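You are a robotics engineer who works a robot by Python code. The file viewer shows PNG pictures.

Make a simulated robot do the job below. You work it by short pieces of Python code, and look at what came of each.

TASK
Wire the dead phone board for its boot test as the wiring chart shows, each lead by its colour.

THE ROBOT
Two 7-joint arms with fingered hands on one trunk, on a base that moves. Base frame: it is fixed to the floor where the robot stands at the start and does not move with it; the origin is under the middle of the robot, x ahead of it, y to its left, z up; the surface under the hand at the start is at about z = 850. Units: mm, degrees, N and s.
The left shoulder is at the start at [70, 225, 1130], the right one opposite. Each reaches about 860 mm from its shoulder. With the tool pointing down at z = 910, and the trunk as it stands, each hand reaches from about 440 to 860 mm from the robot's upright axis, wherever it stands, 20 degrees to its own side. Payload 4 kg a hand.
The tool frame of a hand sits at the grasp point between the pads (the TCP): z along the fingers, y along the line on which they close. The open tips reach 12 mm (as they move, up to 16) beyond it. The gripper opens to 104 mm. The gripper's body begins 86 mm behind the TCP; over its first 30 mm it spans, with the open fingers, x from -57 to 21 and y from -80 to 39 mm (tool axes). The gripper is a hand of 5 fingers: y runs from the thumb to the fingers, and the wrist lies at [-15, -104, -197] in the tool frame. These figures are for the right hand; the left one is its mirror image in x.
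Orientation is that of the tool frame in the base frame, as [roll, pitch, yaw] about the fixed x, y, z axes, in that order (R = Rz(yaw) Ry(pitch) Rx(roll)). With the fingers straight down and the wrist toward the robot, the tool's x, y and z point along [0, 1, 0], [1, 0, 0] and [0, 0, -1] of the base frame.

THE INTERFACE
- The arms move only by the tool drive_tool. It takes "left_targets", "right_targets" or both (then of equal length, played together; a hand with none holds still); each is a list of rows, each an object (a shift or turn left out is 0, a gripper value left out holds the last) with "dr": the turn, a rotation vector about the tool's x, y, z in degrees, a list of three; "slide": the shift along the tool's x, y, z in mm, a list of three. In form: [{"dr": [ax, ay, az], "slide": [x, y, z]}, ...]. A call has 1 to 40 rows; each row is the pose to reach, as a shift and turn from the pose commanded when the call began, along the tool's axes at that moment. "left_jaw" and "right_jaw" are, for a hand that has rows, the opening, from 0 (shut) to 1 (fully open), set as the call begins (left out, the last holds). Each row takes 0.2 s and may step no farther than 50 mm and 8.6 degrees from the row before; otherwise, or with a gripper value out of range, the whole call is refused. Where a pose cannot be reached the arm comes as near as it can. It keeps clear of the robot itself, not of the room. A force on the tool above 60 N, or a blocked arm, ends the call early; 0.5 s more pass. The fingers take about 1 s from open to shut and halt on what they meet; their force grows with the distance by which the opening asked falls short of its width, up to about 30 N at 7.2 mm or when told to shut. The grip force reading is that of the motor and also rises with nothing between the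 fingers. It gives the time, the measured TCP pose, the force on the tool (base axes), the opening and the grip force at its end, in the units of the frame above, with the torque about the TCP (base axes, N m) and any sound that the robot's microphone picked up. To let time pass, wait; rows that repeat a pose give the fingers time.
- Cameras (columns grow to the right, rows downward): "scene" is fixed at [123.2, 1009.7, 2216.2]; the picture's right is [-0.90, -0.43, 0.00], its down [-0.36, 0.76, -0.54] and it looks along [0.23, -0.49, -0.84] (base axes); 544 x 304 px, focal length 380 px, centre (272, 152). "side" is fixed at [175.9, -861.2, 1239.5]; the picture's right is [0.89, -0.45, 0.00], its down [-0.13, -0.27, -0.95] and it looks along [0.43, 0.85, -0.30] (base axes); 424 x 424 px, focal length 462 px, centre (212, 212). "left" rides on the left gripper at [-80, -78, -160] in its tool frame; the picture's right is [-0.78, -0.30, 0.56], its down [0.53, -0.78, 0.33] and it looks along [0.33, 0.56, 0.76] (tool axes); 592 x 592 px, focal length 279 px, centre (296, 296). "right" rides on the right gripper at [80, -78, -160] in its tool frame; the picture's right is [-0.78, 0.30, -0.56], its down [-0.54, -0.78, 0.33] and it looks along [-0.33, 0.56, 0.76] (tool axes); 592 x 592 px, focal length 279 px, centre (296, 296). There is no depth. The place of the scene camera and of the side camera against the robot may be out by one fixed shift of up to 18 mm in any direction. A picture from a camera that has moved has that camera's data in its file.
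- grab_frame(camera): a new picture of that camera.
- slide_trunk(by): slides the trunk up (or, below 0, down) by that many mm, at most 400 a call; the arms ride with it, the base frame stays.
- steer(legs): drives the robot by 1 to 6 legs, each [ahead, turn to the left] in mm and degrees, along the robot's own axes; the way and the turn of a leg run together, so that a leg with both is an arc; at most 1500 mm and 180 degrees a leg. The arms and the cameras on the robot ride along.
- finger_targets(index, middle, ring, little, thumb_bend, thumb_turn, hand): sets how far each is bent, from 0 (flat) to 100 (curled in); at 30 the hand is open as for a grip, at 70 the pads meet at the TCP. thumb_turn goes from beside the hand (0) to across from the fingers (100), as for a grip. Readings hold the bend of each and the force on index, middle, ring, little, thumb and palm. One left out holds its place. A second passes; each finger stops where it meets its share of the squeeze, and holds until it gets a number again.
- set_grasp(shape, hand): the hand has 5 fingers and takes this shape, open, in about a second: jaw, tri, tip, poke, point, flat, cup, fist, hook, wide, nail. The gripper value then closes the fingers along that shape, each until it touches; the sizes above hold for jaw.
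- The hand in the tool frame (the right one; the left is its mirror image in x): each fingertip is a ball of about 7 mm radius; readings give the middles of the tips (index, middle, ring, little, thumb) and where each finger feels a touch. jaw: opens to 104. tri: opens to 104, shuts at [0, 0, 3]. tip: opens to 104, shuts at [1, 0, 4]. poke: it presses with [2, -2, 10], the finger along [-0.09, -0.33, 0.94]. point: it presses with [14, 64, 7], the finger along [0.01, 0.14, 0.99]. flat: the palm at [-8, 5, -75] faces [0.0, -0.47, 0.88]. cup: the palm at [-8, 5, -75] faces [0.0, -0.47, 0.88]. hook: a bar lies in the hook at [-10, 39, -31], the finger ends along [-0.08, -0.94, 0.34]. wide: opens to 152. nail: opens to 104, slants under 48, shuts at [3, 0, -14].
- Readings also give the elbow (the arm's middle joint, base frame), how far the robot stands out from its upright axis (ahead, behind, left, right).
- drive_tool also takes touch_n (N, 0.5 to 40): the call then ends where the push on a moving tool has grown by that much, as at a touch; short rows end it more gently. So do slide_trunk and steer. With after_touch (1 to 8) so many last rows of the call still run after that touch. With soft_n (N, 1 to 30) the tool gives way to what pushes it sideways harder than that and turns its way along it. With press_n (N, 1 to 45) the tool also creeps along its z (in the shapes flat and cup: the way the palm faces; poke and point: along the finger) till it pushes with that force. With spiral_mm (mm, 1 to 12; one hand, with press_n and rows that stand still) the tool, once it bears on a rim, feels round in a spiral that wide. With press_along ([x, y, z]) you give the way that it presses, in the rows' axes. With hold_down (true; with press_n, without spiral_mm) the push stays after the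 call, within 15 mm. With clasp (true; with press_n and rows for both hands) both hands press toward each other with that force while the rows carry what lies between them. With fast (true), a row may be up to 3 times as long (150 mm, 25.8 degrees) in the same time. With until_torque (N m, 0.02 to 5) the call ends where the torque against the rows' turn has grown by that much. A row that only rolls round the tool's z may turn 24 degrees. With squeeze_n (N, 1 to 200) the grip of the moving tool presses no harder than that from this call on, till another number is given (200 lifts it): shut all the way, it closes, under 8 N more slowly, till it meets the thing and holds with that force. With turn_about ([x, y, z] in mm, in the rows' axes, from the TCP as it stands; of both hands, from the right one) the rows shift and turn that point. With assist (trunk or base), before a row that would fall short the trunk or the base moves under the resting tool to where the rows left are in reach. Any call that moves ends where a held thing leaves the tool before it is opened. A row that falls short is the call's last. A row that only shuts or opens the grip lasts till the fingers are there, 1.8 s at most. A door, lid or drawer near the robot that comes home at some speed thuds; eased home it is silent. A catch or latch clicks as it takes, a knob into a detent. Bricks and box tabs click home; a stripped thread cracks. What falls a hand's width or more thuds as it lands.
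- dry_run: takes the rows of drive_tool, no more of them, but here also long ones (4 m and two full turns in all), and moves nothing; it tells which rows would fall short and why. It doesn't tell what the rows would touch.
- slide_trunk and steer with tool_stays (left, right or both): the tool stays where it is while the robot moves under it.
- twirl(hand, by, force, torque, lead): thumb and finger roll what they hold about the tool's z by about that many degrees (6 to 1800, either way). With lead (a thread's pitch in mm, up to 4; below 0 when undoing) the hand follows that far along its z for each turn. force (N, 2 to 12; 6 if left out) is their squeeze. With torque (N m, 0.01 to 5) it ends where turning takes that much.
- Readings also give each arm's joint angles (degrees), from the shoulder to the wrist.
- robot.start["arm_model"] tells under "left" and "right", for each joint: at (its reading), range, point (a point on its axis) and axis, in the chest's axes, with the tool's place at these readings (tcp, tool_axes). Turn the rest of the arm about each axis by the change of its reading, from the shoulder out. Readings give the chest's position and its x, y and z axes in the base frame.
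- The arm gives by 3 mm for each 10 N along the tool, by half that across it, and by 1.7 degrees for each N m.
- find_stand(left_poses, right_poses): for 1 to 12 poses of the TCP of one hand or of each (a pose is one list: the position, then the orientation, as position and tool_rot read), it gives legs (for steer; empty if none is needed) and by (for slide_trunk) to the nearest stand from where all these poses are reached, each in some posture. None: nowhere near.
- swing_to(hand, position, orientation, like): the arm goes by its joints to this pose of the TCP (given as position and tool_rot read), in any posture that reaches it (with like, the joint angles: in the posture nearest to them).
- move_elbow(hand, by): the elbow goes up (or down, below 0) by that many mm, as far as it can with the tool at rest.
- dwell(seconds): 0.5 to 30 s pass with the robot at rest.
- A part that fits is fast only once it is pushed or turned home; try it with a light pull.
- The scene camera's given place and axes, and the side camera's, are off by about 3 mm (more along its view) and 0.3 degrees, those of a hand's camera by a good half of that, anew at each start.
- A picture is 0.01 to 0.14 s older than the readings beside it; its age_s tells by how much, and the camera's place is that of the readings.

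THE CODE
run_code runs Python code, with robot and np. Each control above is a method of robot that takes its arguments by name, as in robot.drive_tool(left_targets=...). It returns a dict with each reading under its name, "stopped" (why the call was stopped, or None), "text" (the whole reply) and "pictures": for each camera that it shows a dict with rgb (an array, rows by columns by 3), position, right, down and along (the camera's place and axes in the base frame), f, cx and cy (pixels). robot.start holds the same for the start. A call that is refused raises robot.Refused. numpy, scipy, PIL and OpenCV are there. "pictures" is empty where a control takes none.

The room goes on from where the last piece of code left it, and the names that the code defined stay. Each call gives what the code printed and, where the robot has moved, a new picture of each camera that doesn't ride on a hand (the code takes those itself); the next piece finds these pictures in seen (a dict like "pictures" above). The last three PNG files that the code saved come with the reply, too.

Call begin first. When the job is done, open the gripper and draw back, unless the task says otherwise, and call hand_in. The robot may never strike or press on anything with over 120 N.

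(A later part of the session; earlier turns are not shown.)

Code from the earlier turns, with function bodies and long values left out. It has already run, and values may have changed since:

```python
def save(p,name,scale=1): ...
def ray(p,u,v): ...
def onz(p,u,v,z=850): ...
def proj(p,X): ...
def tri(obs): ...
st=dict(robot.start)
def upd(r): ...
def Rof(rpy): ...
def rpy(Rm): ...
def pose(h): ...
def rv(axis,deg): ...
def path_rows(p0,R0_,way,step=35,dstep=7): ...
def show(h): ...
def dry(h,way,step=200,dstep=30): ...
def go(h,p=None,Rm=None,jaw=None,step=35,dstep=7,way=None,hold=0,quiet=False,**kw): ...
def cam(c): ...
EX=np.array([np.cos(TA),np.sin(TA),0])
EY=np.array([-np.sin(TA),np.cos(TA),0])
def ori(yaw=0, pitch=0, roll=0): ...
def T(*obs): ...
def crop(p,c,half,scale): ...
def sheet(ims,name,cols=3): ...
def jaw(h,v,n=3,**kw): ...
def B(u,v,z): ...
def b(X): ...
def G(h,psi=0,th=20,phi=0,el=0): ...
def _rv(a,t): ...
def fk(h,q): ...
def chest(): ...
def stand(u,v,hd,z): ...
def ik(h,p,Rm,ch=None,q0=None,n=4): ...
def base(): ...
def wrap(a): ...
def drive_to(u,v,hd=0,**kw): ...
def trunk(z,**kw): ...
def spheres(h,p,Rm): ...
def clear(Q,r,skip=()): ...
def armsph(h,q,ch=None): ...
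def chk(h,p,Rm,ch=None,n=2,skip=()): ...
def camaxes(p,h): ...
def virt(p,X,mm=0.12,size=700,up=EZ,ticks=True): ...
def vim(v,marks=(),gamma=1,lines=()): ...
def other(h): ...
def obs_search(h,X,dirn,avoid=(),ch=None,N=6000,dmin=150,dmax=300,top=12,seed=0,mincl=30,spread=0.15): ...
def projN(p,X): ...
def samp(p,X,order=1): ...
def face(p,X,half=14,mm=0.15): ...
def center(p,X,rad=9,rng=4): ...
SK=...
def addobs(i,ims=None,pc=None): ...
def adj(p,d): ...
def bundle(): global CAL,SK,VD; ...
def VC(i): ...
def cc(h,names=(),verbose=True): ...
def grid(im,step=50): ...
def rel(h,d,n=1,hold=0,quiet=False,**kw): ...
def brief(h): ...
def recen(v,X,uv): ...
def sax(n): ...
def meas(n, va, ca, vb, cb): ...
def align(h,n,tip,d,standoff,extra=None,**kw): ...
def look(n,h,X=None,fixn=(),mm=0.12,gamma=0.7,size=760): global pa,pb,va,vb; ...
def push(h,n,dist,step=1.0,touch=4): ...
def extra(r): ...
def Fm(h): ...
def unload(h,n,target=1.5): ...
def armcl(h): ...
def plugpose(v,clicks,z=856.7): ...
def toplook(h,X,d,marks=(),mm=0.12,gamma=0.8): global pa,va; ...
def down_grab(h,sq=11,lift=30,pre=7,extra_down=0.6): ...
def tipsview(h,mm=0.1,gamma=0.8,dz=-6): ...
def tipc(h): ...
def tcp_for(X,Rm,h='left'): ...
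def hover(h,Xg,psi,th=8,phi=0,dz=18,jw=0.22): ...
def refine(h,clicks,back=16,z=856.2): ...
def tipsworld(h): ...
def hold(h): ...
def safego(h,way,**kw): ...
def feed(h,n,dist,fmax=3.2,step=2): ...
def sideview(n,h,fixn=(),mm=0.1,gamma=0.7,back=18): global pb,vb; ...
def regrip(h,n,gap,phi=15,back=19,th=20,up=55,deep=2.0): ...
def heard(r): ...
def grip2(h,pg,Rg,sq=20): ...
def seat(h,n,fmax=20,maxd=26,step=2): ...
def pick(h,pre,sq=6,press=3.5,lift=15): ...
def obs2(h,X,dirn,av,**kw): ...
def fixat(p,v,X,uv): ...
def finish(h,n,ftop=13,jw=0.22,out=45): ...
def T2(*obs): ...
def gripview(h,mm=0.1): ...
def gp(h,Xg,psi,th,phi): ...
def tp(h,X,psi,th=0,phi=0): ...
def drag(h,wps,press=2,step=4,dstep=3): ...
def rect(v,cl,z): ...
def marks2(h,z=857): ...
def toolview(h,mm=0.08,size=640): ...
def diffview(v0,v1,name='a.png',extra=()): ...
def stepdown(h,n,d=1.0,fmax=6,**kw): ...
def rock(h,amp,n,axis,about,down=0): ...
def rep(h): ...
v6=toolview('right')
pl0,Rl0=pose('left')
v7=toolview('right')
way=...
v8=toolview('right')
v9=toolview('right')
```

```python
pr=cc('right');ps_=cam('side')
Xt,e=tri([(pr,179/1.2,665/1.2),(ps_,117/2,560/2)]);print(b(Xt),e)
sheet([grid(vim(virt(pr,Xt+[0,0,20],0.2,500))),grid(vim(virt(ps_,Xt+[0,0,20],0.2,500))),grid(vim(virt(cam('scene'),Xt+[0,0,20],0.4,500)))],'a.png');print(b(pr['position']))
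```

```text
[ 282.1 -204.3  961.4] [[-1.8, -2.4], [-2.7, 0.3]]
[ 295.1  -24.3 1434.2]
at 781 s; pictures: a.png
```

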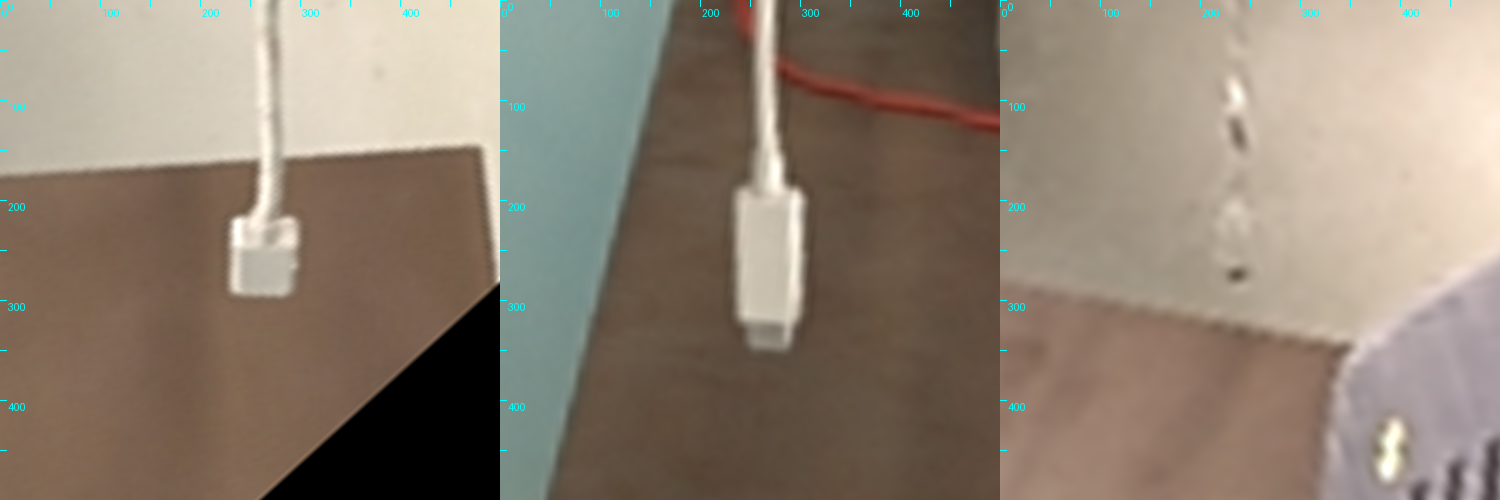

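```python
p0,R0_=pose('right')
way=[(p0+B(45,0,-60),R0_),(p0+B(45,0,-108),R0_),(p0+B(45,45,-128),R0_),(p0+B(45,90,-165),R0_),(p0+B(50,125,-215),R0_)]
safego('right',way,step=10,dstep=3,hold=1);rep('right')
save(cam('side'),'d.png',2);save(cam('right'),'r.png',1.2)
```

```text
right pos [347.2, -120.6, 1114.0] rot [149.9, -4.1, 23.1] F [-0.7, -0.4, 0.1] gap 10.6 grip 10.0 ff [10.0, 0.0, 0.1, 0.1, 10.1, 0.0] q [45.3, 89.4, -84.9, 105.5, -2.0, -65.9, 127.0] elb [12.0, 13.9, 1422.0] t 787.3 stop None
   err [1.1 0.4 0.7] 0.2
   armcl (258.7, 'supply', 4)
[ 362.5  -61.  1114. ] [-0.1  0.2 -0.2] 10.6 [10.0, 0.0, 0.1, 0.1, 10.1, 0.0] [4.4, 7.3, -13.7] [3.2, -9.7, -14.9] [4.7, 11.9, -13.9] [2.6, -14.3, -15.2]
at 787 s; pictures: scene, side, d.png, r.png
```

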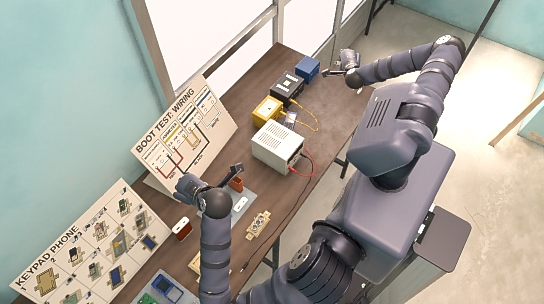

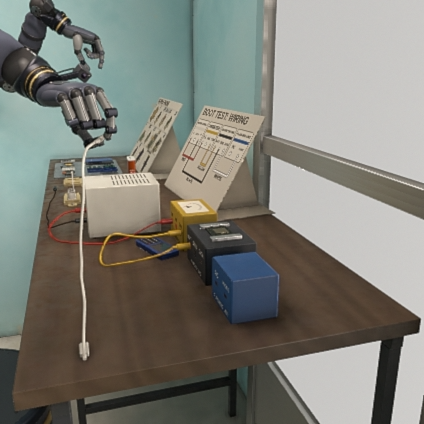

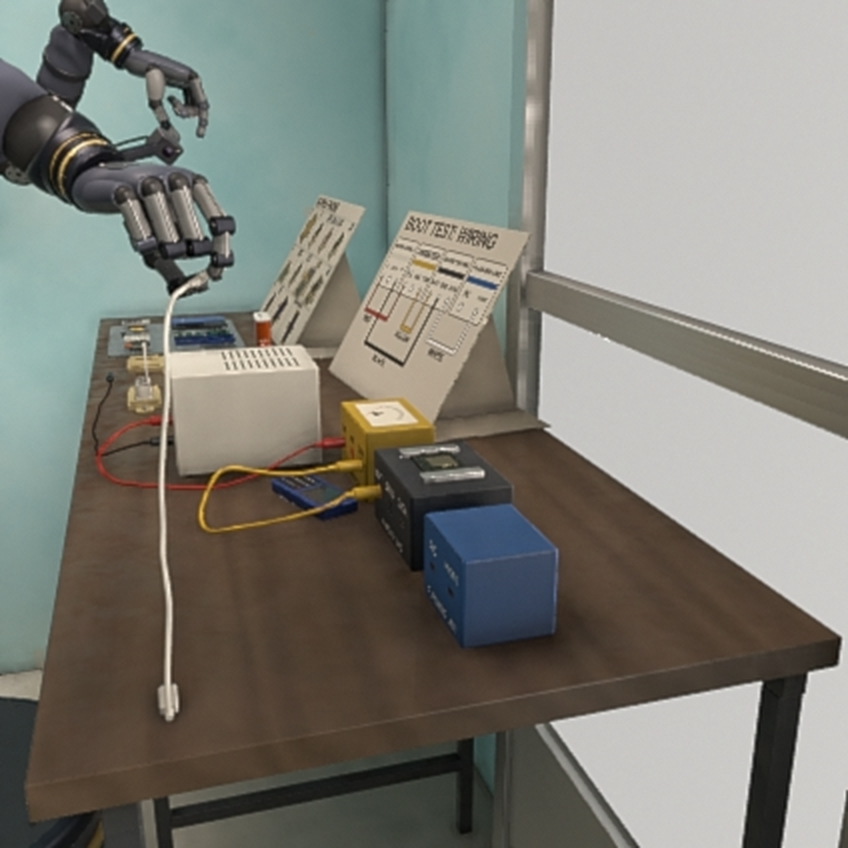

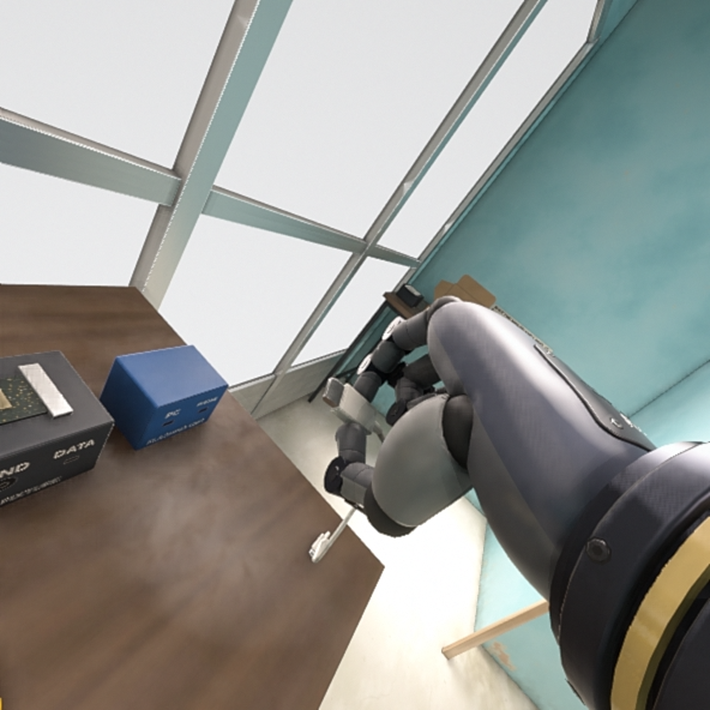

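```python
pr=cc('right');ps_=cam('side')
X=onz(pr,320/1.2,548/1.2,855);print(b(X),b(onz(ps_,168/2,700/2,855)))
va=virt(pr,X,0.15,600,up=EY)
sheet([grid(vim(va)),grid(vim(virt(ps_,onz(ps_,168/2,700/2,855),0.15,600)))],'a.png')
```

```text
[ 303.5 -215.8  855. ] [ 310.6 -219.6  855. ]
at 787 s; pictures: a.png
```

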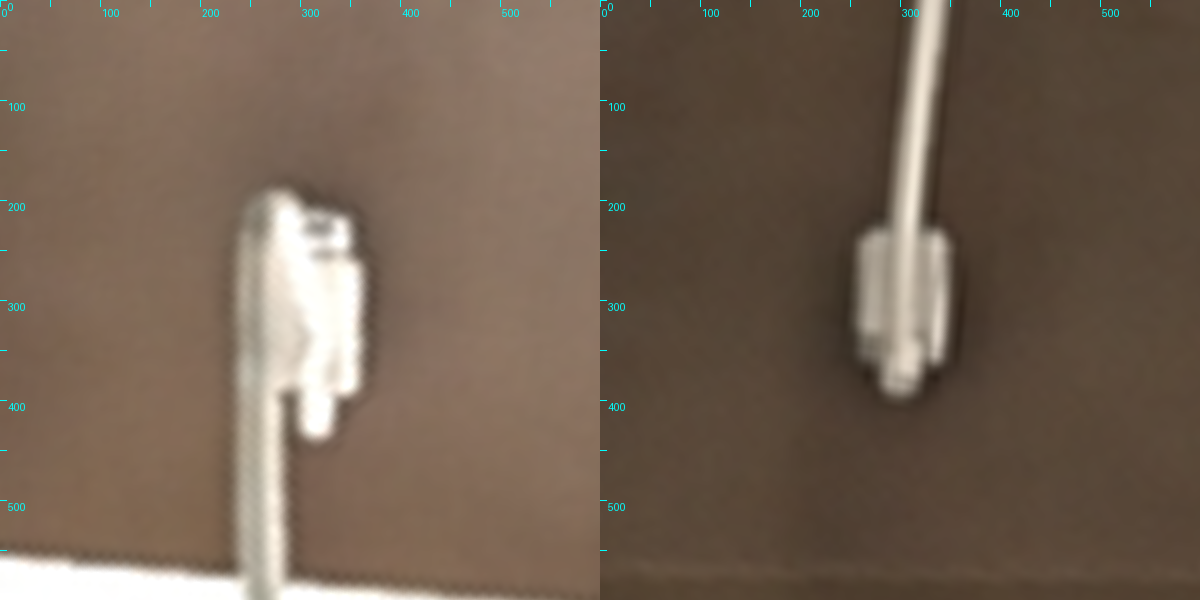

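```python
R1=G('right',35,5,-10)
way=[(B(400,-30,1070),G('right',33,5,-20)),(B(440,20,1030),R1),(B(450,75,1030),R1)]
for w in way: print(chk('right',*w))
safego('right',way,step=8,dstep=3,hold=1);rep('right')
save(cam('side'),'d.png',2);save(cam('right'),'r.png',1.2)
```

```text
({'q': array([ -8.,  69., -13.,  98.,   4., -61.,  97.]), 'err': 0.0, 'margin': 46, 'elb': array([  -8.,   42., 1315.]), 'wr': array([ 283.,   91., 1218.])}, 'hand', (170.8, 'fix', 4), 'arm', (235.8, 'supply', 4))
({'q': array([  6.,  56., -16.,  90.,  11., -63.,  80.]), 'err': 0.0, 'margin': 52, 'elb': array([  30.,   79., 1252.]), 'wr': array([ 335.,  114., 1204.])}, 'hand', (112.4, 'fix', 4), 'arm', (208.7, 'supply', 4))
({'q': array([ 11.,  53., -23.,  95.,   7., -70.,  85.]), 'err': 0.0, 'margin': 45, 'elb': array([  47.,   89., 1243.]), 'wr': array([ 345.,  169., 1204.])}, 'hand', (106.5, 'fix', 4), 'arm', (188.4, 'supply', 4))
right pos [456.3, -1.2, 1030.0] rot [169.8, -4.9, 26.1] F [0.3, 0.0, 0.2] gap 10.6 grip 10.1 ff [9.8, 0.1, 0.0, 0.1, 9.8, 0.0] q [51.9, 68.2, -84.1, 94.7, 18.9, -64.6, 112.3] elb [109.6, 33.2, 1355.2] t 793.2 stop None
   err [ 0.1 -0.1  0. ] 0.2
   armcl (186.4, 'supply', 4)
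[ 450.1   74.9 1030. ] [-0.1  0.2 -0.2] 10.6 [9.8, 0.1, 0.0, 0.1, 9.8, 0.0] [4.3, 6.1, -13.7] [3.0, -9.2, -15.4] [4.7, 11.9, -13.9] [2.6, -14.3, -15.2]
at 793 s; pictures: scene, side, d.png, r.png
```

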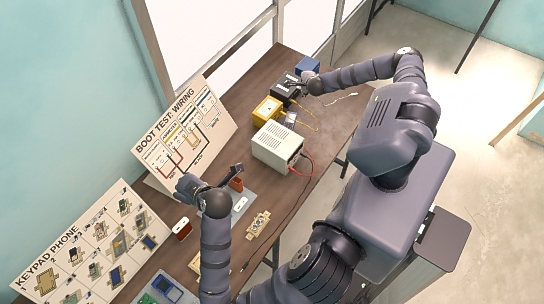

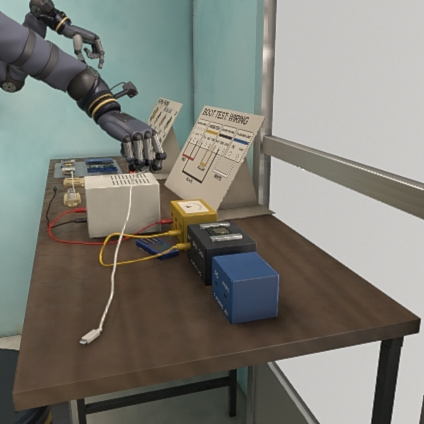

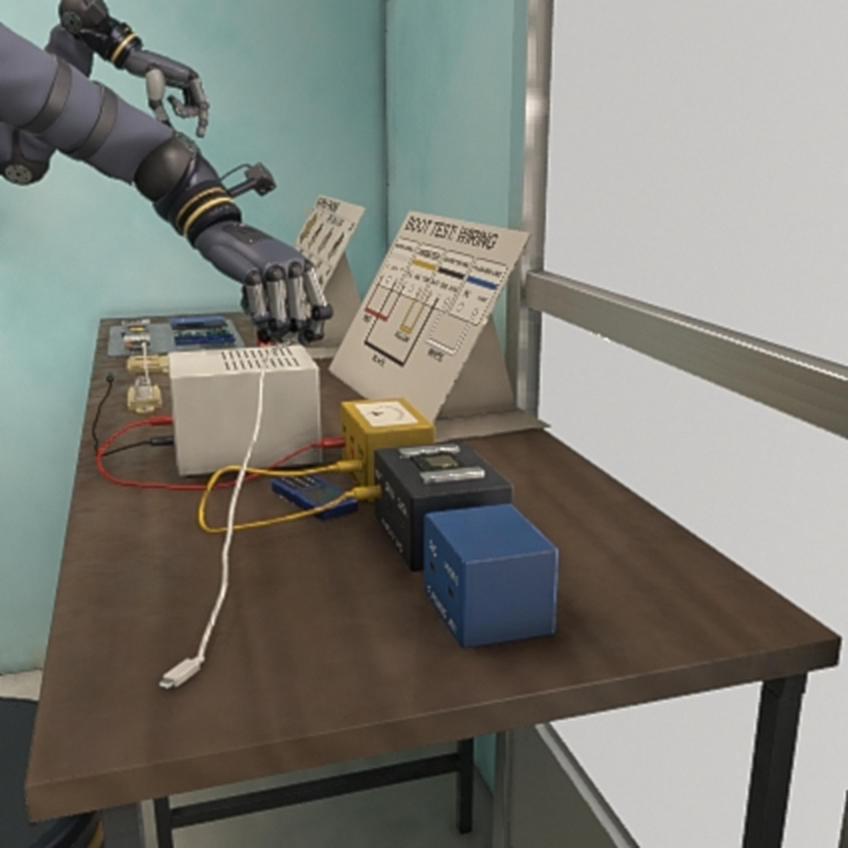

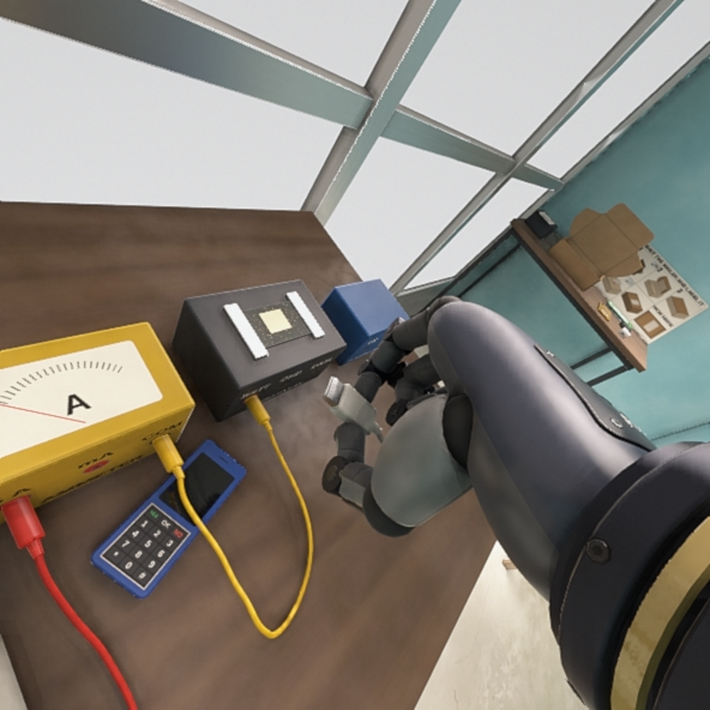

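```python
way=[(B(430,-20,1000),G('right',30,5,-5)),(B(430,-110,960),G('right',25,5,0))]
safego('right',way,step=10,dstep=3,hold=1);rep('right')
def insp(h,n,back,th=8,phi=0): return gp(h,SK[n]-sax(n)*back,0,th,phi)
for s in [(-130,100,0,1300),(-130,160,0,1300),(-100,220,0,1300),(-130,160,-15,1300),(-130,240,-20,1300)]:
    ch=stand(*s)
    print(s,[chk('right',*insp('right','PHONE',bk),ch)[0] for bk in (70,16)])
save(cam('side'),'d.png',2)
```

```text
right pos [408.3, -180.0, 959.2] rot [179.8, -5.3, 15.6] F [0.3, -0.3, 0.0] gap 10.5 grip 9.6 ff [9.7, 0.0, 0.0, 0.1, 9.6, 0.1] q [49.0, 62.6, -84.0, 48.9, 50.9, -33.8, 84.4] elb [126.1, 44.4, 1333.2] t 797.8 stop None
   err [ 2.7  0.2 -0.8] 0.4
   armcl (225.1, 'fix', 4)
[ 432.6 -109.4  959.2] [-0.1  0.2 -0.2] 10.5 [9.7, 0.0, 0.0, 0.1, 9.6, 0.1] [4.4, 7.0, -14.3] [2.3, -8.7, -14.7] [4.7, 11.9, -13.9] [2.6, -14.3, -15.2]
(-130, 100, 0, 1300) [{'q': array([ 58.,  32., -81.,  76.,  35., -99., 140.]), 'err': 0.0, 'margin': 16, 'elb': array([ 189., -282., 1150.]), 'wr': array([ 411.,  -81., 1067.])}, {'q': array([ 58.,  23., -72.,  59.,  28., -95., 129.]), 'err': 0.0, 'margin': 20, 'elb': array([ 206., -236., 1138.]), 'wr': array([ 465.,  -81., 1067.])}]
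(-130, 160, 0, 1300) [{'q': array([ 54.,  38., -74.,  77.,  31., -96., 133.]), 'err': 0.0, 'margin': 19, 'elb': array([ 164., -252., 1145.]), 'wr': array([ 411.,  -81., 1067.])}, {'q': array([ 40.,  15., -26.,  60., -10., -94., 104.]), 'err': 0.1, 'margin': 21, 'elb': array([ 161., -145., 1068.]), 'wr': array([ 465.,  -81., 1067.])}]
(-100, 220, 0, 1300) [{'q': array([ 48.,  47., -67.,  83.,  29., -94., 129.]), 'err': 0.0, 'margin': 21, 'elb': array([ 152., -233., 1144.]), 'wr': array([ 411.,  -81., 1067.])}, {'q': array([ 34.,  22., -20.,  68.,  -9., -94.,  99.]), 'err': 0.0, 'margin': 21, 'elb': array([ 157., -120., 1053.]), 'wr': array([ 465.,  -81., 1067.])}]
(-130, 160, -15, 1300) [{'q': array([ 56.,  13., -70.,  57.,  20., -93., 121.]), 'err': 0.0, 'margin': 22, 'elb': array([ 130., -200., 1124.]), 'wr': array([ 411.,  -81., 1067.])}, {'q': array([ 63.,  -1., -70.,  28.,  21., -80., 114.]), 'err': 0.1, 'margin': 22, 'elb': array([ 172., -130., 1156.]), 'wr': array([ 465.,  -81., 1067.])}]
(-130, 240, -20, 1300) [{'q': array([ 58.,  10., -65.,  45.,  17., -83., 110.]), 'err': 0.0, 'margin': 32, 'elb': array([ 111., -127., 1132.]), 'wr': array([ 411.,  -81., 1067.])}, {'q': array([ 66.,  -8., -60.,   8.,  14., -64., 104.]), 'err': 10.5, 'margin': 6, 'elb': array([ 163.,  -41., 1180.]), 'wr': array([ 450.,  -81., 1069.])}]
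at 798 s; pictures: scene, side, d.png
```

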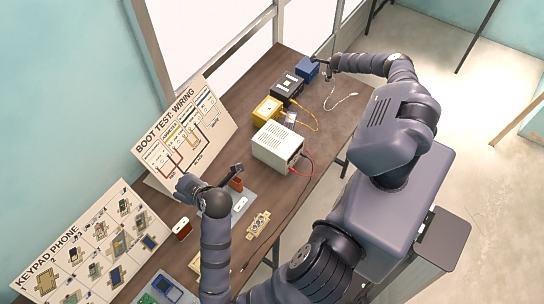

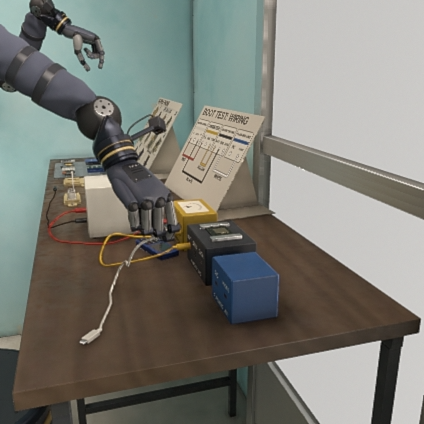

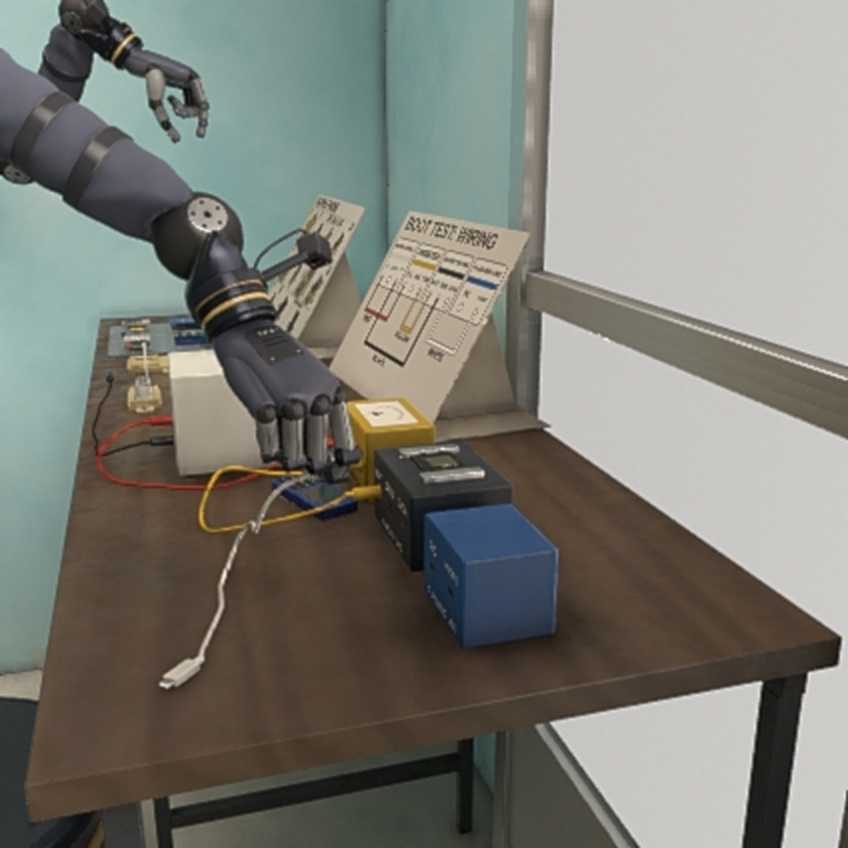

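```python
hp=(B(400,-100,960),G('right',40,5,0))
q=np.array(st['right_joint angles'])
for s in [(-82,572,0,1300),(-82,572,35,1300),(-82,572,72,1300),(-140,390,72,1300),(-205,190,72,1300),(-205,190,35,1300),(-205,190,0,1300),(-110,190,0,1300)]:
    k=ik('right',*hp,stand(*s),q0=q,n=1);q=k['q'];print(s,k)
ch=stand(-110,190,0,1300)
X=SK['PHONE']-EX*15
c=obs_search('left',X,B(-0.35,0.88,0.33),avoid=[insp('right','PHONE',70),insp('right','PHONE',16)],ch=ch,dmin=200,dmax=340,N=8000,spread=0.1)
```

```text
(-82, 572, 0, 1300) {'q': array([ 21.,  83., -39.,  78.,  57., -43.,  61.]), 'err': 0.0, 'margin': 64, 'elb': array([  21.,   21., 1257.]), 'wr': array([ 308.,  -41., 1155.])}
(-82, 572, 35, 1300) {'q': array([ -13.,  108., -102.,   75.,  104.,   30.,   85.]), 'err': 0.0, 'margin': 39, 'elb': array([ 299.,  173., 1380.]), 'wr': array([ 308.,  -41., 1155.])}
(-82, 572, 72, 1300) {'q': array([ -66.,   36., -147.,   18.,  163.,   55.,  139.]), 'err': 5.0, 'margin': 0, 'elb': array([ 253.,  268., 1205.]), 'wr': array([ 307.,  -34., 1154.])}
(-140, 390, 72, 1300) {'q': array([ -43.,   82., -117.,   85.,  134.,   60.,  104.]), 'err': 0.0, 'margin': 23, 'elb': array([ 389.,  240., 1261.]), 'wr': array([ 308.,  -41., 1155.])}
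(-205, 190, 72, 1300) {'q': array([-31., 114., -97., 113., 150.,  37.,  72.]), 'err': 0.1, 'margin': 14, 'elb': array([ 343.,  146., 1401.]), 'wr': array([ 308.,  -41., 1155.])}
(-205, 190, 35, 1300) {'q': array([-53., 147., -43., 115., 164.,  24.,  56.]), 'err': 33.1, 'margin': 0, 'elb': array([ 274.,   17., 1451.]), 'wr': array([ 309.,  -86., 1161.])}
(-205, 190, 0, 1300) {'q': array([-63., 147.,   5.,  95., 164.,  13.,  27.]), 'err': 109.1, 'margin': 0, 'elb': array([ 122., -213., 1407.]), 'wr': array([ 269., -184., 1135.])}
(-110, 190, 0, 1300) {'q': array([-56., 147.,  -5., 116., 164.,  30.,  26.]), 'err': 100.8, 'margin': 0, 'elb': array([ 200., -216., 1437.]), 'wr': array([ 266., -172., 1136.])}
at 798 s; pictures: none, as the robot has not moved
```

```python
way=[gp('right',B(435,-120,930),0,3,0),gp('right',B(440,-130,885),-30,-3,0)]
for w in way: print(chk('right',*w))
safego('right',way,step=10,dstep=4,hold=1)
rel('right',[0,0,-15],2,hold=1,quiet=True)
r=rel('right',[0,0,-18],18,touch_n=2);rep('right')
save(cam('side'),'d.png',2);vim(toolview('right',0.15)).save('a.png')
```

```text
({'q': array([ 48.,  37., -45.,   9.,  26., -43.,  83.]), 'err': 3.6, 'margin': 7, 'elb': array([ 199.,  159., 1271.]), 'wr': array([ 404.,  -13., 1112.])}, 'hand', (53.8, 'table', 4), 'arm', (160.2, 'fix', 4))
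({'q': array([ 47.,  35., -42.,   7.,  22., -53., 107.]), 'err': 67.0, 'margin': 5, 'elb': array([ 204.,  172., 1263.]), 'wr': array([ 407.,    7., 1095.])}, 'hand', (9.0, 'table', 4), 'arm', (148.9, 'fix', 4))
right hand would fall short: row 2, 3 (row 2: the arm is stretched; short by 24.0 mm and 16.0 degrees; the last pose is in reach with the trunk moved by -250.0 mm; with assist the robot looks for a place from which the rows are in reach)
right fingertips at the last pose, as now bent (base frame): [[404.0, -212.0, 885.0], [405.0, -195.0, 930.0], [395.0, -182.0, 938.0], [386.0, -174.0, 943.0], [420.0, -191.0, 886.0]]
Traceback (most recent call last):
  File "code150", line 3, in <module>
    safego('right',way,step=10,dstep=4,hold=1)
    ~~~~~~^^^^^^^^^^^^^^^^^^^^^^^^^^^^^^^^^^^^
  File "code48", line 5, in safego
    if not t.startswith('every row'): print(t);raise RuntimeError('short')
                                               ^^^^^^^^^^^^^^^^^^^^^^^^^^^
RuntimeError: short
at 798 s; pictures: scene, side
```

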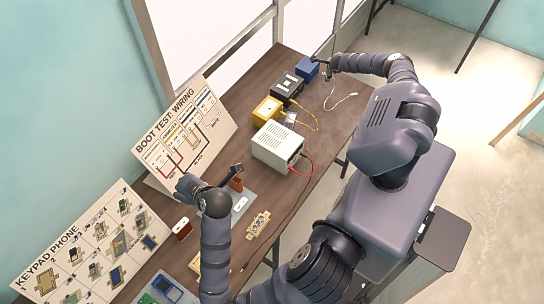

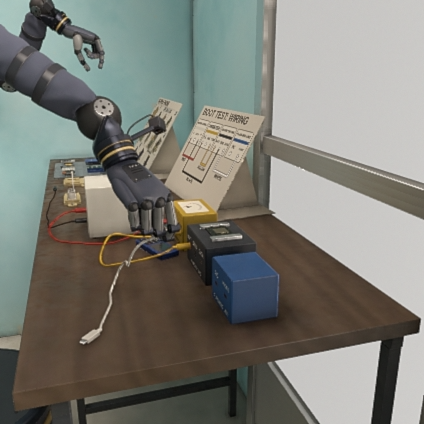

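```python
trunk(1280,tool_stays='right');show('right');show('left');print(armcl('left'),armcl('right'))
way=[gp('right',B(435,-120,930),0,3,0),gp('right',B(440,-130,885),-30,-3,0)]
for w in way: print(chk('right',*w))
safego('right',way,step=10,dstep=4,hold=1)
rel('right',[0,0,-15],2,hold=1,quiet=True)
r=rel('right',[0,0,-18],18,touch_n=2);rep('right')
save(cam('side'),'d.png',2);vim(toolview('right',0.15)).save('a.png')
```

```text
trunk [ -81.3  571.8    0.2 1280.4] None
right pos [407.6, -180.0, 961.3] rot [-179.7, -5.2, 15.3] F [0.2, -0.6, -0.5] gap 10.7 grip 10.3 ff [10.0, 0.0, 0.1, 0.1, 9.9, 0.0] q [64.6, 78.7, -81.5, 71.7, 54.9, -53.1, 76.3] elb [69.2, 13.5, 1247.9] t 800.7 stop None
left pos [517.8, 660.6, 1078.8] rot [169.8, 9.8, 78.9] F [0.5, -0.2, 0.1] gap 23.9 grip 0.1 ff [0.0, 0.1, 0.0, 0.0, 0.0, 0.0] q [27.2, 34.1, -22.6, 135.7, 27.2, -95.9, 46.4] elb [291.2, 942.8, 1043.9] t 800.7 stop None
(140.7, 'table', 0) (223.9, 'fix', 4)
({'q': array([ 51.,  65., -61.,  58.,  42., -71.,  93.]), 'err': 0.0, 'margin': 44, 'elb': array([ 116.,   55., 1190.]), 'wr': array([ 408.,  -16., 1111.])}, 'hand', (53.8, 'table', 4), 'arm', (158.6, 'fix', 4))
({'q': array([ 63.,  38., -38.,   8.,  15., -74.,  95.]), 'err': 14.0, 'margin': 6, 'elb': array([ 235.,  154., 1172.]), 'wr': array([ 468.,  -25., 1071.])}, 'hand', (9.0, 'table', 4), 'arm', (98.2, 'fix', 4))
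right hand would fall short: row 3 (row 3: the arm is stretched; short by 10.0 mm and 6.0 degrees; the last pose is in reach with the trunk moved by -100.0 mm; with assist the robot looks for a place from which the rows are in reach)
right fingertips at the last pose, as now bent (base frame): [[406.0, -212.0, 883.0], [407.0, -194.0, 927.0], [396.0, -182.0, 935.0], [388.0, -173.0, 941.0], [422.0, -192.0, 885.0]]
Traceback (most recent call last):
  File "code151", line 4, in <module>
    safego('right',way,step=10,dstep=4,hold=1)
    ~~~~~~^^^^^^^^^^^^^^^^^^^^^^^^^^^^^^^^^^^^
  File "code48", line 5, in safego
    if not t.startswith('every row'): print(t);raise RuntimeError('short')
                                               ^^^^^^^^^^^^^^^^^^^^^^^^^^^
RuntimeError: short
at 801 s; pictures: scene, side
```

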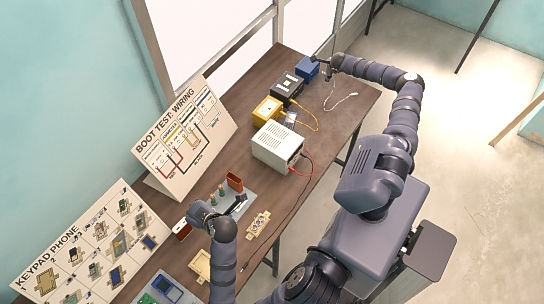

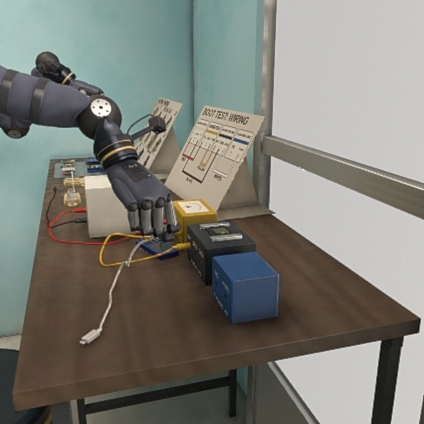

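```python
way=[gp('right',B(425,-110,930),0,5,0),gp('right',B(415,-110,885),-25,5,0)]
for w in way+[gp('right',B(415,-110,857),-25,5,0)]: print(chk('right',*w))
safego('right',way,step=10,dstep=4,hold=1)
rel('right',[0,0,-15],2,hold=1,quiet=True)
r=rel('right',[0,0,-18],18,touch_n=2);rep('right')
save(cam('side'),'d.png',2);vim(toolview('right',0.15)).save('a.png')
```

```text
({'q': array([ 46.,  68., -58.,  65.,  41., -71.,  97.]), 'err': 0.0, 'margin': 44, 'elb': array([  97.,   47., 1193.]), 'wr': array([ 392.,   -6., 1110.])}, 'hand', (53.8, 'table', 4), 'arm', (165.0, 'fix', 4))
({'q': array([ 51.,  57., -62.,  48.,  41., -79., 114.]), 'err': 0.0, 'margin': 36, 'elb': array([ 146.,   80., 1165.]), 'wr': array([ 429.,   -1., 1065.])}, 'hand', (8.8, 'table', 4), 'arm', (110.1, 'fix', 4))
({'q': array([ 44.,  51., -47.,  42.,  30., -78., 110.]), 'err': 0.0, 'margin': 37, 'elb': array([ 151.,   99., 1134.]), 'wr': array([ 429.,   -1., 1037.])}, 'hand', (-8.0, 'table', 0), 'arm', (85.3, 'fix', 4))
right pos [389.7, -176.6, 868.3] rot [-179.9, -5.0, -34.0] F [1.2, 0.0, -0.1] gap 10.6 grip 10.5 ff [10.1, 0.1, 0.1, 0.0, 10.3, 0.0] q [58.5, 58.8, -79.5, 48.6, 50.7, -75.6, 117.6] elb [163.3, 49.4, 1184.8] t 803.9 stop None
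   err [-0.1  0.3 -1.9] 0.6
   armcl (109.1, 'fix', 4)
right pos [ 414.3 -110.2  843.2] F [0.  0.4 0.6] M [0.02, 0.03, 0.0] gap 10.6 grip 10.1 ff [10.8, 0.0, 0.0, 0.0, 10.8, 0.0] t 808.1 stop stopped in row 15 (right hand): the force on the tool changed by as much as was asked; the commanded pose now lies on the row's line, as far along as the tool got
[ 414.3 -110.2  843.2] [-0.1  0.2 -0.2] 10.6 [10.8, 0.0, 0.0, 0.0, 10.8, 0.0] [3.8, 7.8, -14.2] [2.7, -8.4, -14.7] [4.7, 11.9, -13.9] [3.3, -13.7, -15.0]
at 808 s; pictures: scene, side, d.png, a.png
```

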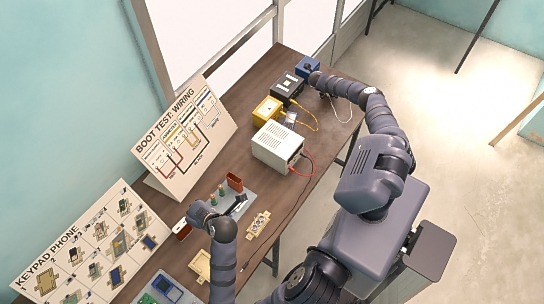

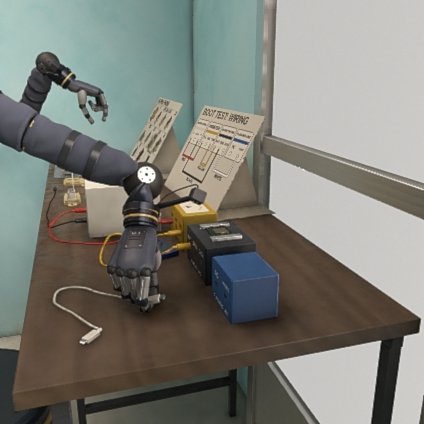

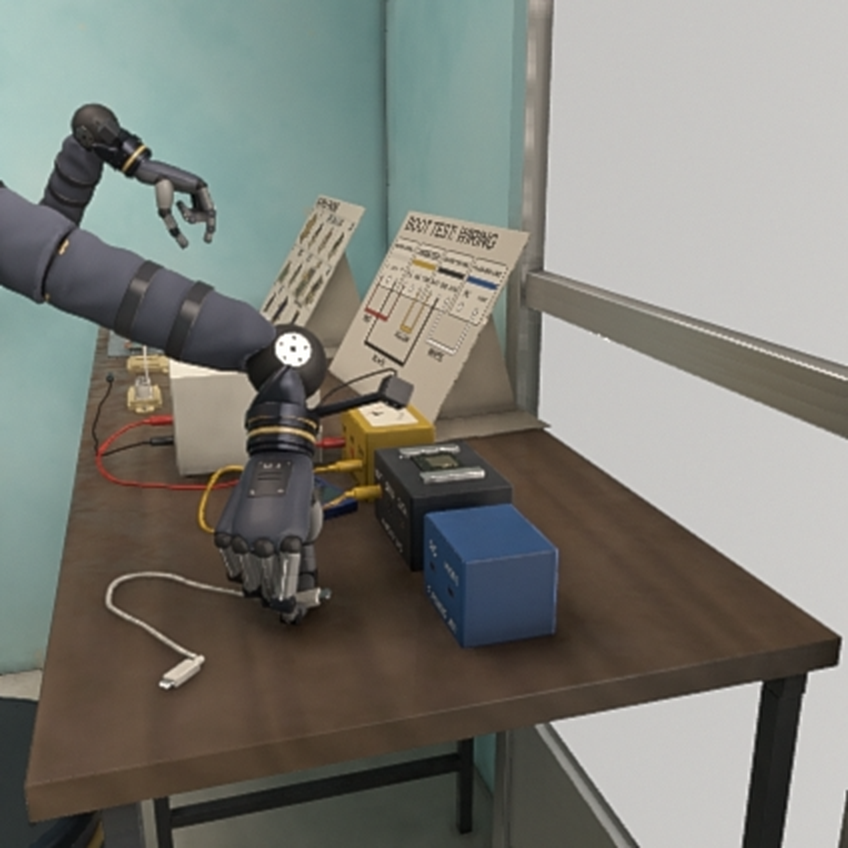

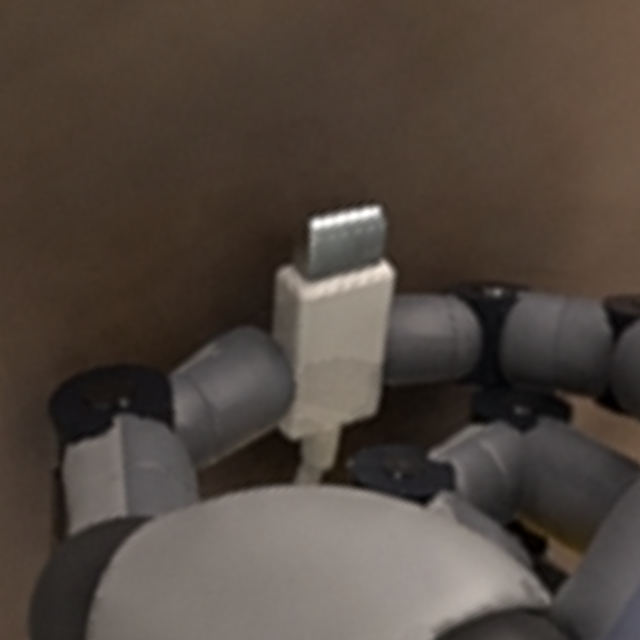

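```python
jaw('right',0.0,4,squeeze_n=1);jaw('right',0.27,4);brief('right')
rel('right',[0,0,50],5,hold=1)
im=toplook('right',B(415,-110,855),EX,mm=0.25);im.save('a.png')
safego('right',[(B(400,-60,1020),G('right',10,5,0)),(B(400,100,1100),G('right',50,5,-5)),(B(400,330,1100),G('right',80,8,-5))],step=30,dstep=6,hold=0)
Xk=B(249,755,856)
for s in [(-220,572,0,1280),(-250,572,0,1280),(-250,572,0,1350)]:
    ch=stand(*s);print(s,chk('right',*gp('right',Xk,90,8,0),ch,skip=('table',)),chk('right',*gp('right',B(300,20,860),-20,8,0),ch,skip=('table',)),sep='\n  ')
save(cam('scene'),'s.png',2.5)
```

```text
right pos [ 414.2 -110.   843.4] F [-0.7  0.2  1.1] M [0.01, -0.01, 0.01] gap 29.0 grip 1.0 ff [0.6, 0.0, 0.0, 0.1, 0.9, 0.1] t 811.5 stop None
right pos [ 414.2 -109.7  851.8] F [ 0.4 -0.3  0.2] M [-0.01, 0.02, 0.01] gap 28.8 grip 0.0 ff [0.0, 0.0, 0.0, 0.0, 0.0, 0.0] t 812.4 stop stopped in row 3 (right hand): the held thing left the tool; the commanded pose is now the measured one
right pos [448.4, 259.3, 1100.3] rot [174.9, -8.1, 71.1] F [0.0, 0.2, -0.8] gap 28.8 grip 0.0 ff [0.0, 0.1, 0.0, 0.0, 0.0, 0.0] q [70.3, 70.3, -68.1, 134.5, 49.1, -77.6, 77.4] elb [119.4, 21.6, 1243.1] t 817.1 stop None
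   err [-1.   0.6  0.3] 0.1
   armcl (262.7, 'supply', 4)
(-220, 572, 0, 1280)
  ({'q': array([ 44.,  -7., -83.,  76.,   7., -78.,  87.]), 'err': 0.0, 'margin': 16, 'elb': array([  79.,  409., 1050.]), 'wr': array([ 145.,  712., 1034.])}, 'hand', (14.8, 'jig', 15), 'arm', (111.0, 'jig', 4))
  ({'q': array([ 43.,  53., -58.,  69.,  33., -89., 129.]), 'err': 0.0, 'margin': 26, 'elb': array([   2.,   93., 1132.]), 'wr': array([ 295.,  133., 1038.])}, 'hand', (74.8, 'supply', 19), 'arm', (73.1, 'supply', 4))
(-250, 572, 0, 1280)
  ({'q': array([ 48.,  -8., -83.,  70.,  11., -73.,  86.]), 'err': 0.0, 'margin': 15, 'elb': array([  61.,  414., 1064.]), 'wr': array([ 145.,  712., 1034.])}, 'hand', (14.8, 'jig', 15), 'arm', (109.6, 'jig', 4))
  ({'q': array([ 45.,  47., -54.,  60.,  29., -88., 124.]), 'err': 0.0, 'margin': 27, 'elb': array([  -3.,  117., 1122.]), 'wr': array([ 295.,  133., 1038.])}, 'hand', (74.8, 'supply', 19), 'arm', (74.0, 'supply', 4))
(-250, 572, 0, 1350)
  ({'q': array([ 41., -12., -82.,  57.,   3., -63.,  86.]), 'err': 0.0, 'margin': 11, 'elb': array([  31.,  433., 1111.]), 'wr': array([ 145.,  712., 1034.])}, 'hand', (14.8, 'jig', 15), 'arm', (115.8, 'jig', 4))
  ({'q': array([ 35.,  15.,  18.,  44., -36., -75.,  97.]), 'err': 0.1, 'margin': 38, 'elb': array([  17.,  255., 1101.]), 'wr': array([ 295.,  133., 1038.])}, 'hand', (74.8, 'supply', 19), 'arm', (72.4, 'supply', 4))
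at 817 s; pictures: scene, side, a.png, s.png
```

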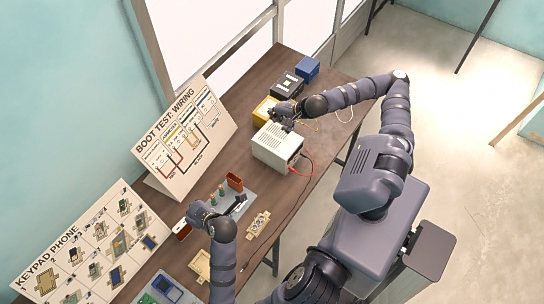

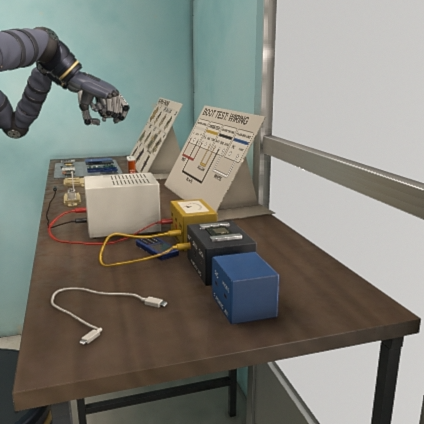

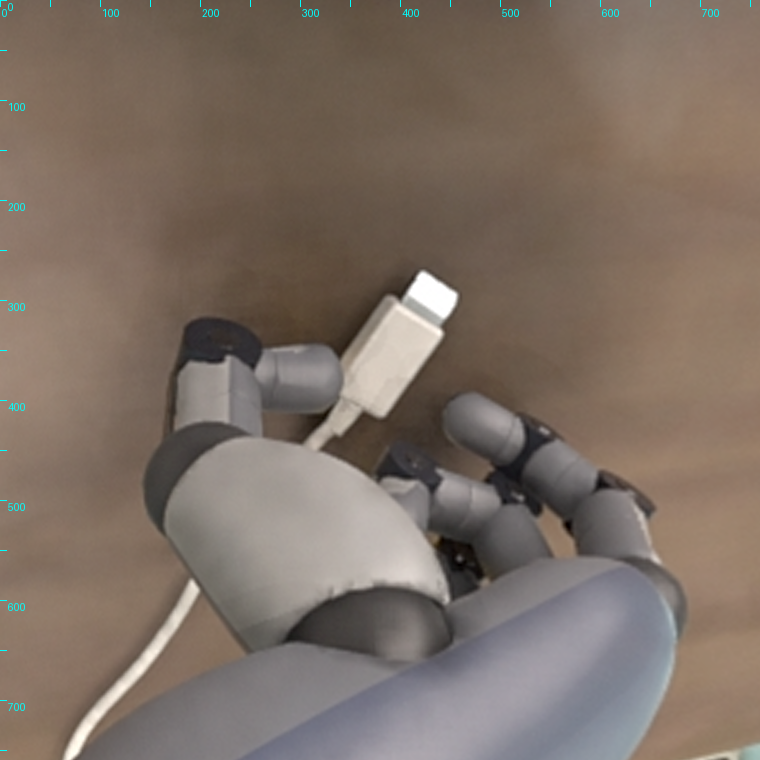

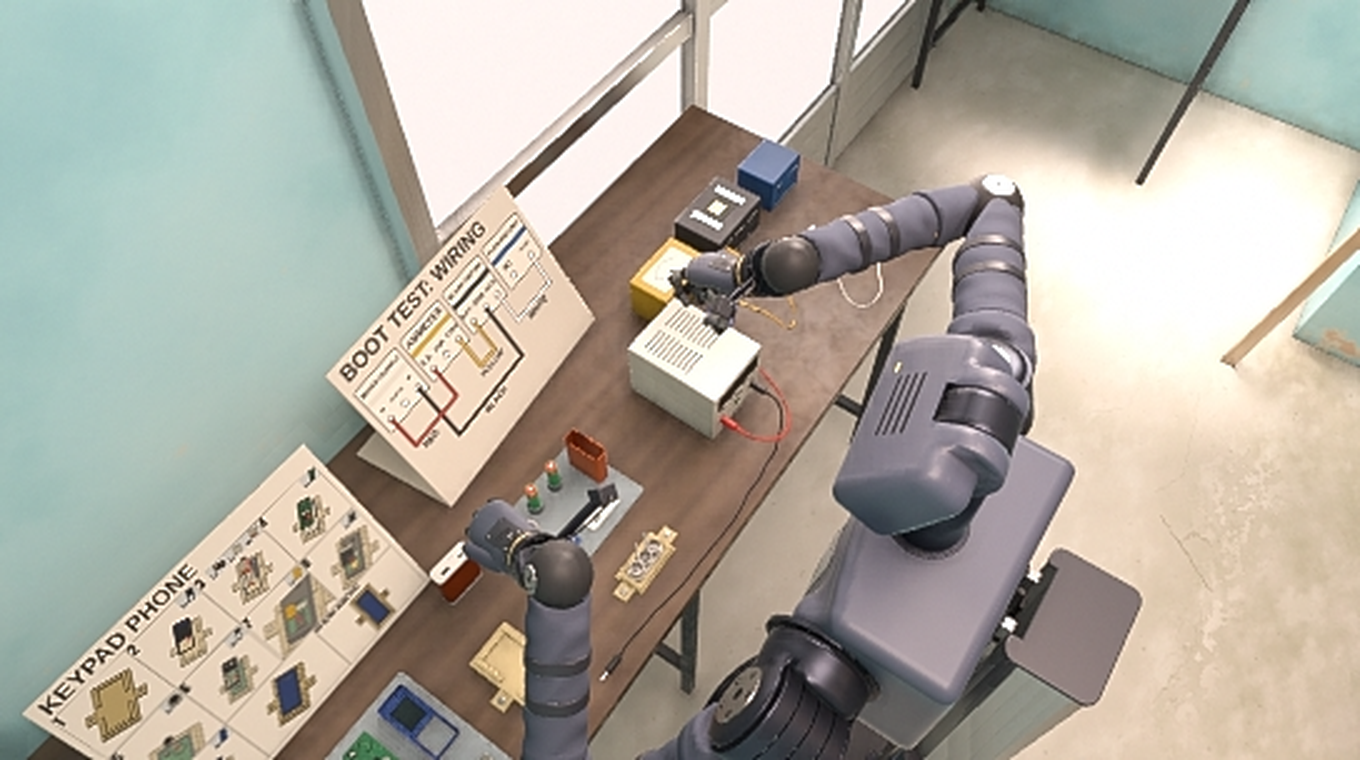

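```python
wl=[(B(420,900,1130),G('left',-80,10,-15)),(B(420,1030,1150),G('left',-70,10,-20))]
for w in wl: print(chk('left',*w))
safego('left',wl,step=30,dstep=6)
r=upd(robot.steer(legs=[[-135,0]]));print(np.array(base()),r['stopped'])
way=[(B(300,520,1100),G('right',85,8,-3)),gp('right',Xk+[0,0,150],90,8,0)]
for w in way: print(chk('right',*w))
safego('right',way,step=30,dstep=6,hold=1)
jaw('right',0.24,3)
im=toplook('right',Xk,EY,mm=0.3);im.save('a.png');save(cam('right'),'r.png',1.3)
```

```text
({'q': array([ 50.,  85., -47., 131.,  49., -59.,  67.]), 'err': 0.0, 'margin': 13, 'elb': array([  29., 1125., 1264.]), 'wr': array([ 263.,  922., 1288.])}, 'hand', (200.2, 'pbank', 4), 'arm', (144.9, 'lwall', 0))
({'q': array([-10.,  67.,  29., 122.,  49., -66.,  43.]), 'err': 0.0, 'margin': 22, 'elb': array([ -18., 1105., 1161.]), 'wr': array([ 249., 1020., 1294.])}, 'hand', (231.6, 'kp17', 4), 'arm', (165.0, 'lwall', 0))
left pos [583.9, 947.5, 1149.3] rot [160.0, 9.3, 97.1] F [0.1, 0.0, 0.4] gap 23.9 grip 0.1 ff [0.0, 0.1, 0.0, 0.0, 0.1, 0.0] q [4.9, 51.7, 26.3, 122.5, 44.3, -79.5, 29.7] elb [198.1, 1042.1, 1087.5] t 819.8 stop None
   err [-2.   2.  -0.7] 0.3
   armcl (208.0, 'lwall', 0)
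[-213.1  571.2    0.1 1282.7] None
({'q': array([ 95.,  34., -95., 120.,  52., -82.,  98.]), 'err': 0.0, 'margin': 24, 'elb': array([ 142.,  180., 1307.]), 'wr': array([ 182.,  488., 1287.])}, 'hand', (158.5, 'jig', 0), 'arm', (306.1, 'supply', 3))
({'q': array([ 76.,  -6., -95.,  91.,  39., -87., 103.]), 'err': 0.0, 'margin': 17, 'elb': array([ 173.,  403., 1204.]), 'wr': array([ 145.,  712., 1184.])}, 'hand', (86.1, 'jig', 13), 'arm', (212.2, 'supply', 0))
right pos [369.1, 704.3, 990.1] rot [179.9, -8.0, 80.7] F [0.0, -0.2, -0.4] gap 28.8 grip 0.2 ff [0.0, 0.0, 0.0, 0.1, 0.0, 0.0] q [68.1, -6.3, -87.4, 91.1, 30.6, -91.2, 96.3] elb [218.7, 372.5, 1165.4] t 825.1 stop None
   err [-2.2  1.9 -1.1] 0.3
   armcl (192.8, 'supply', 0)
at 826 s; pictures: scene, side, a.png, r.png
```

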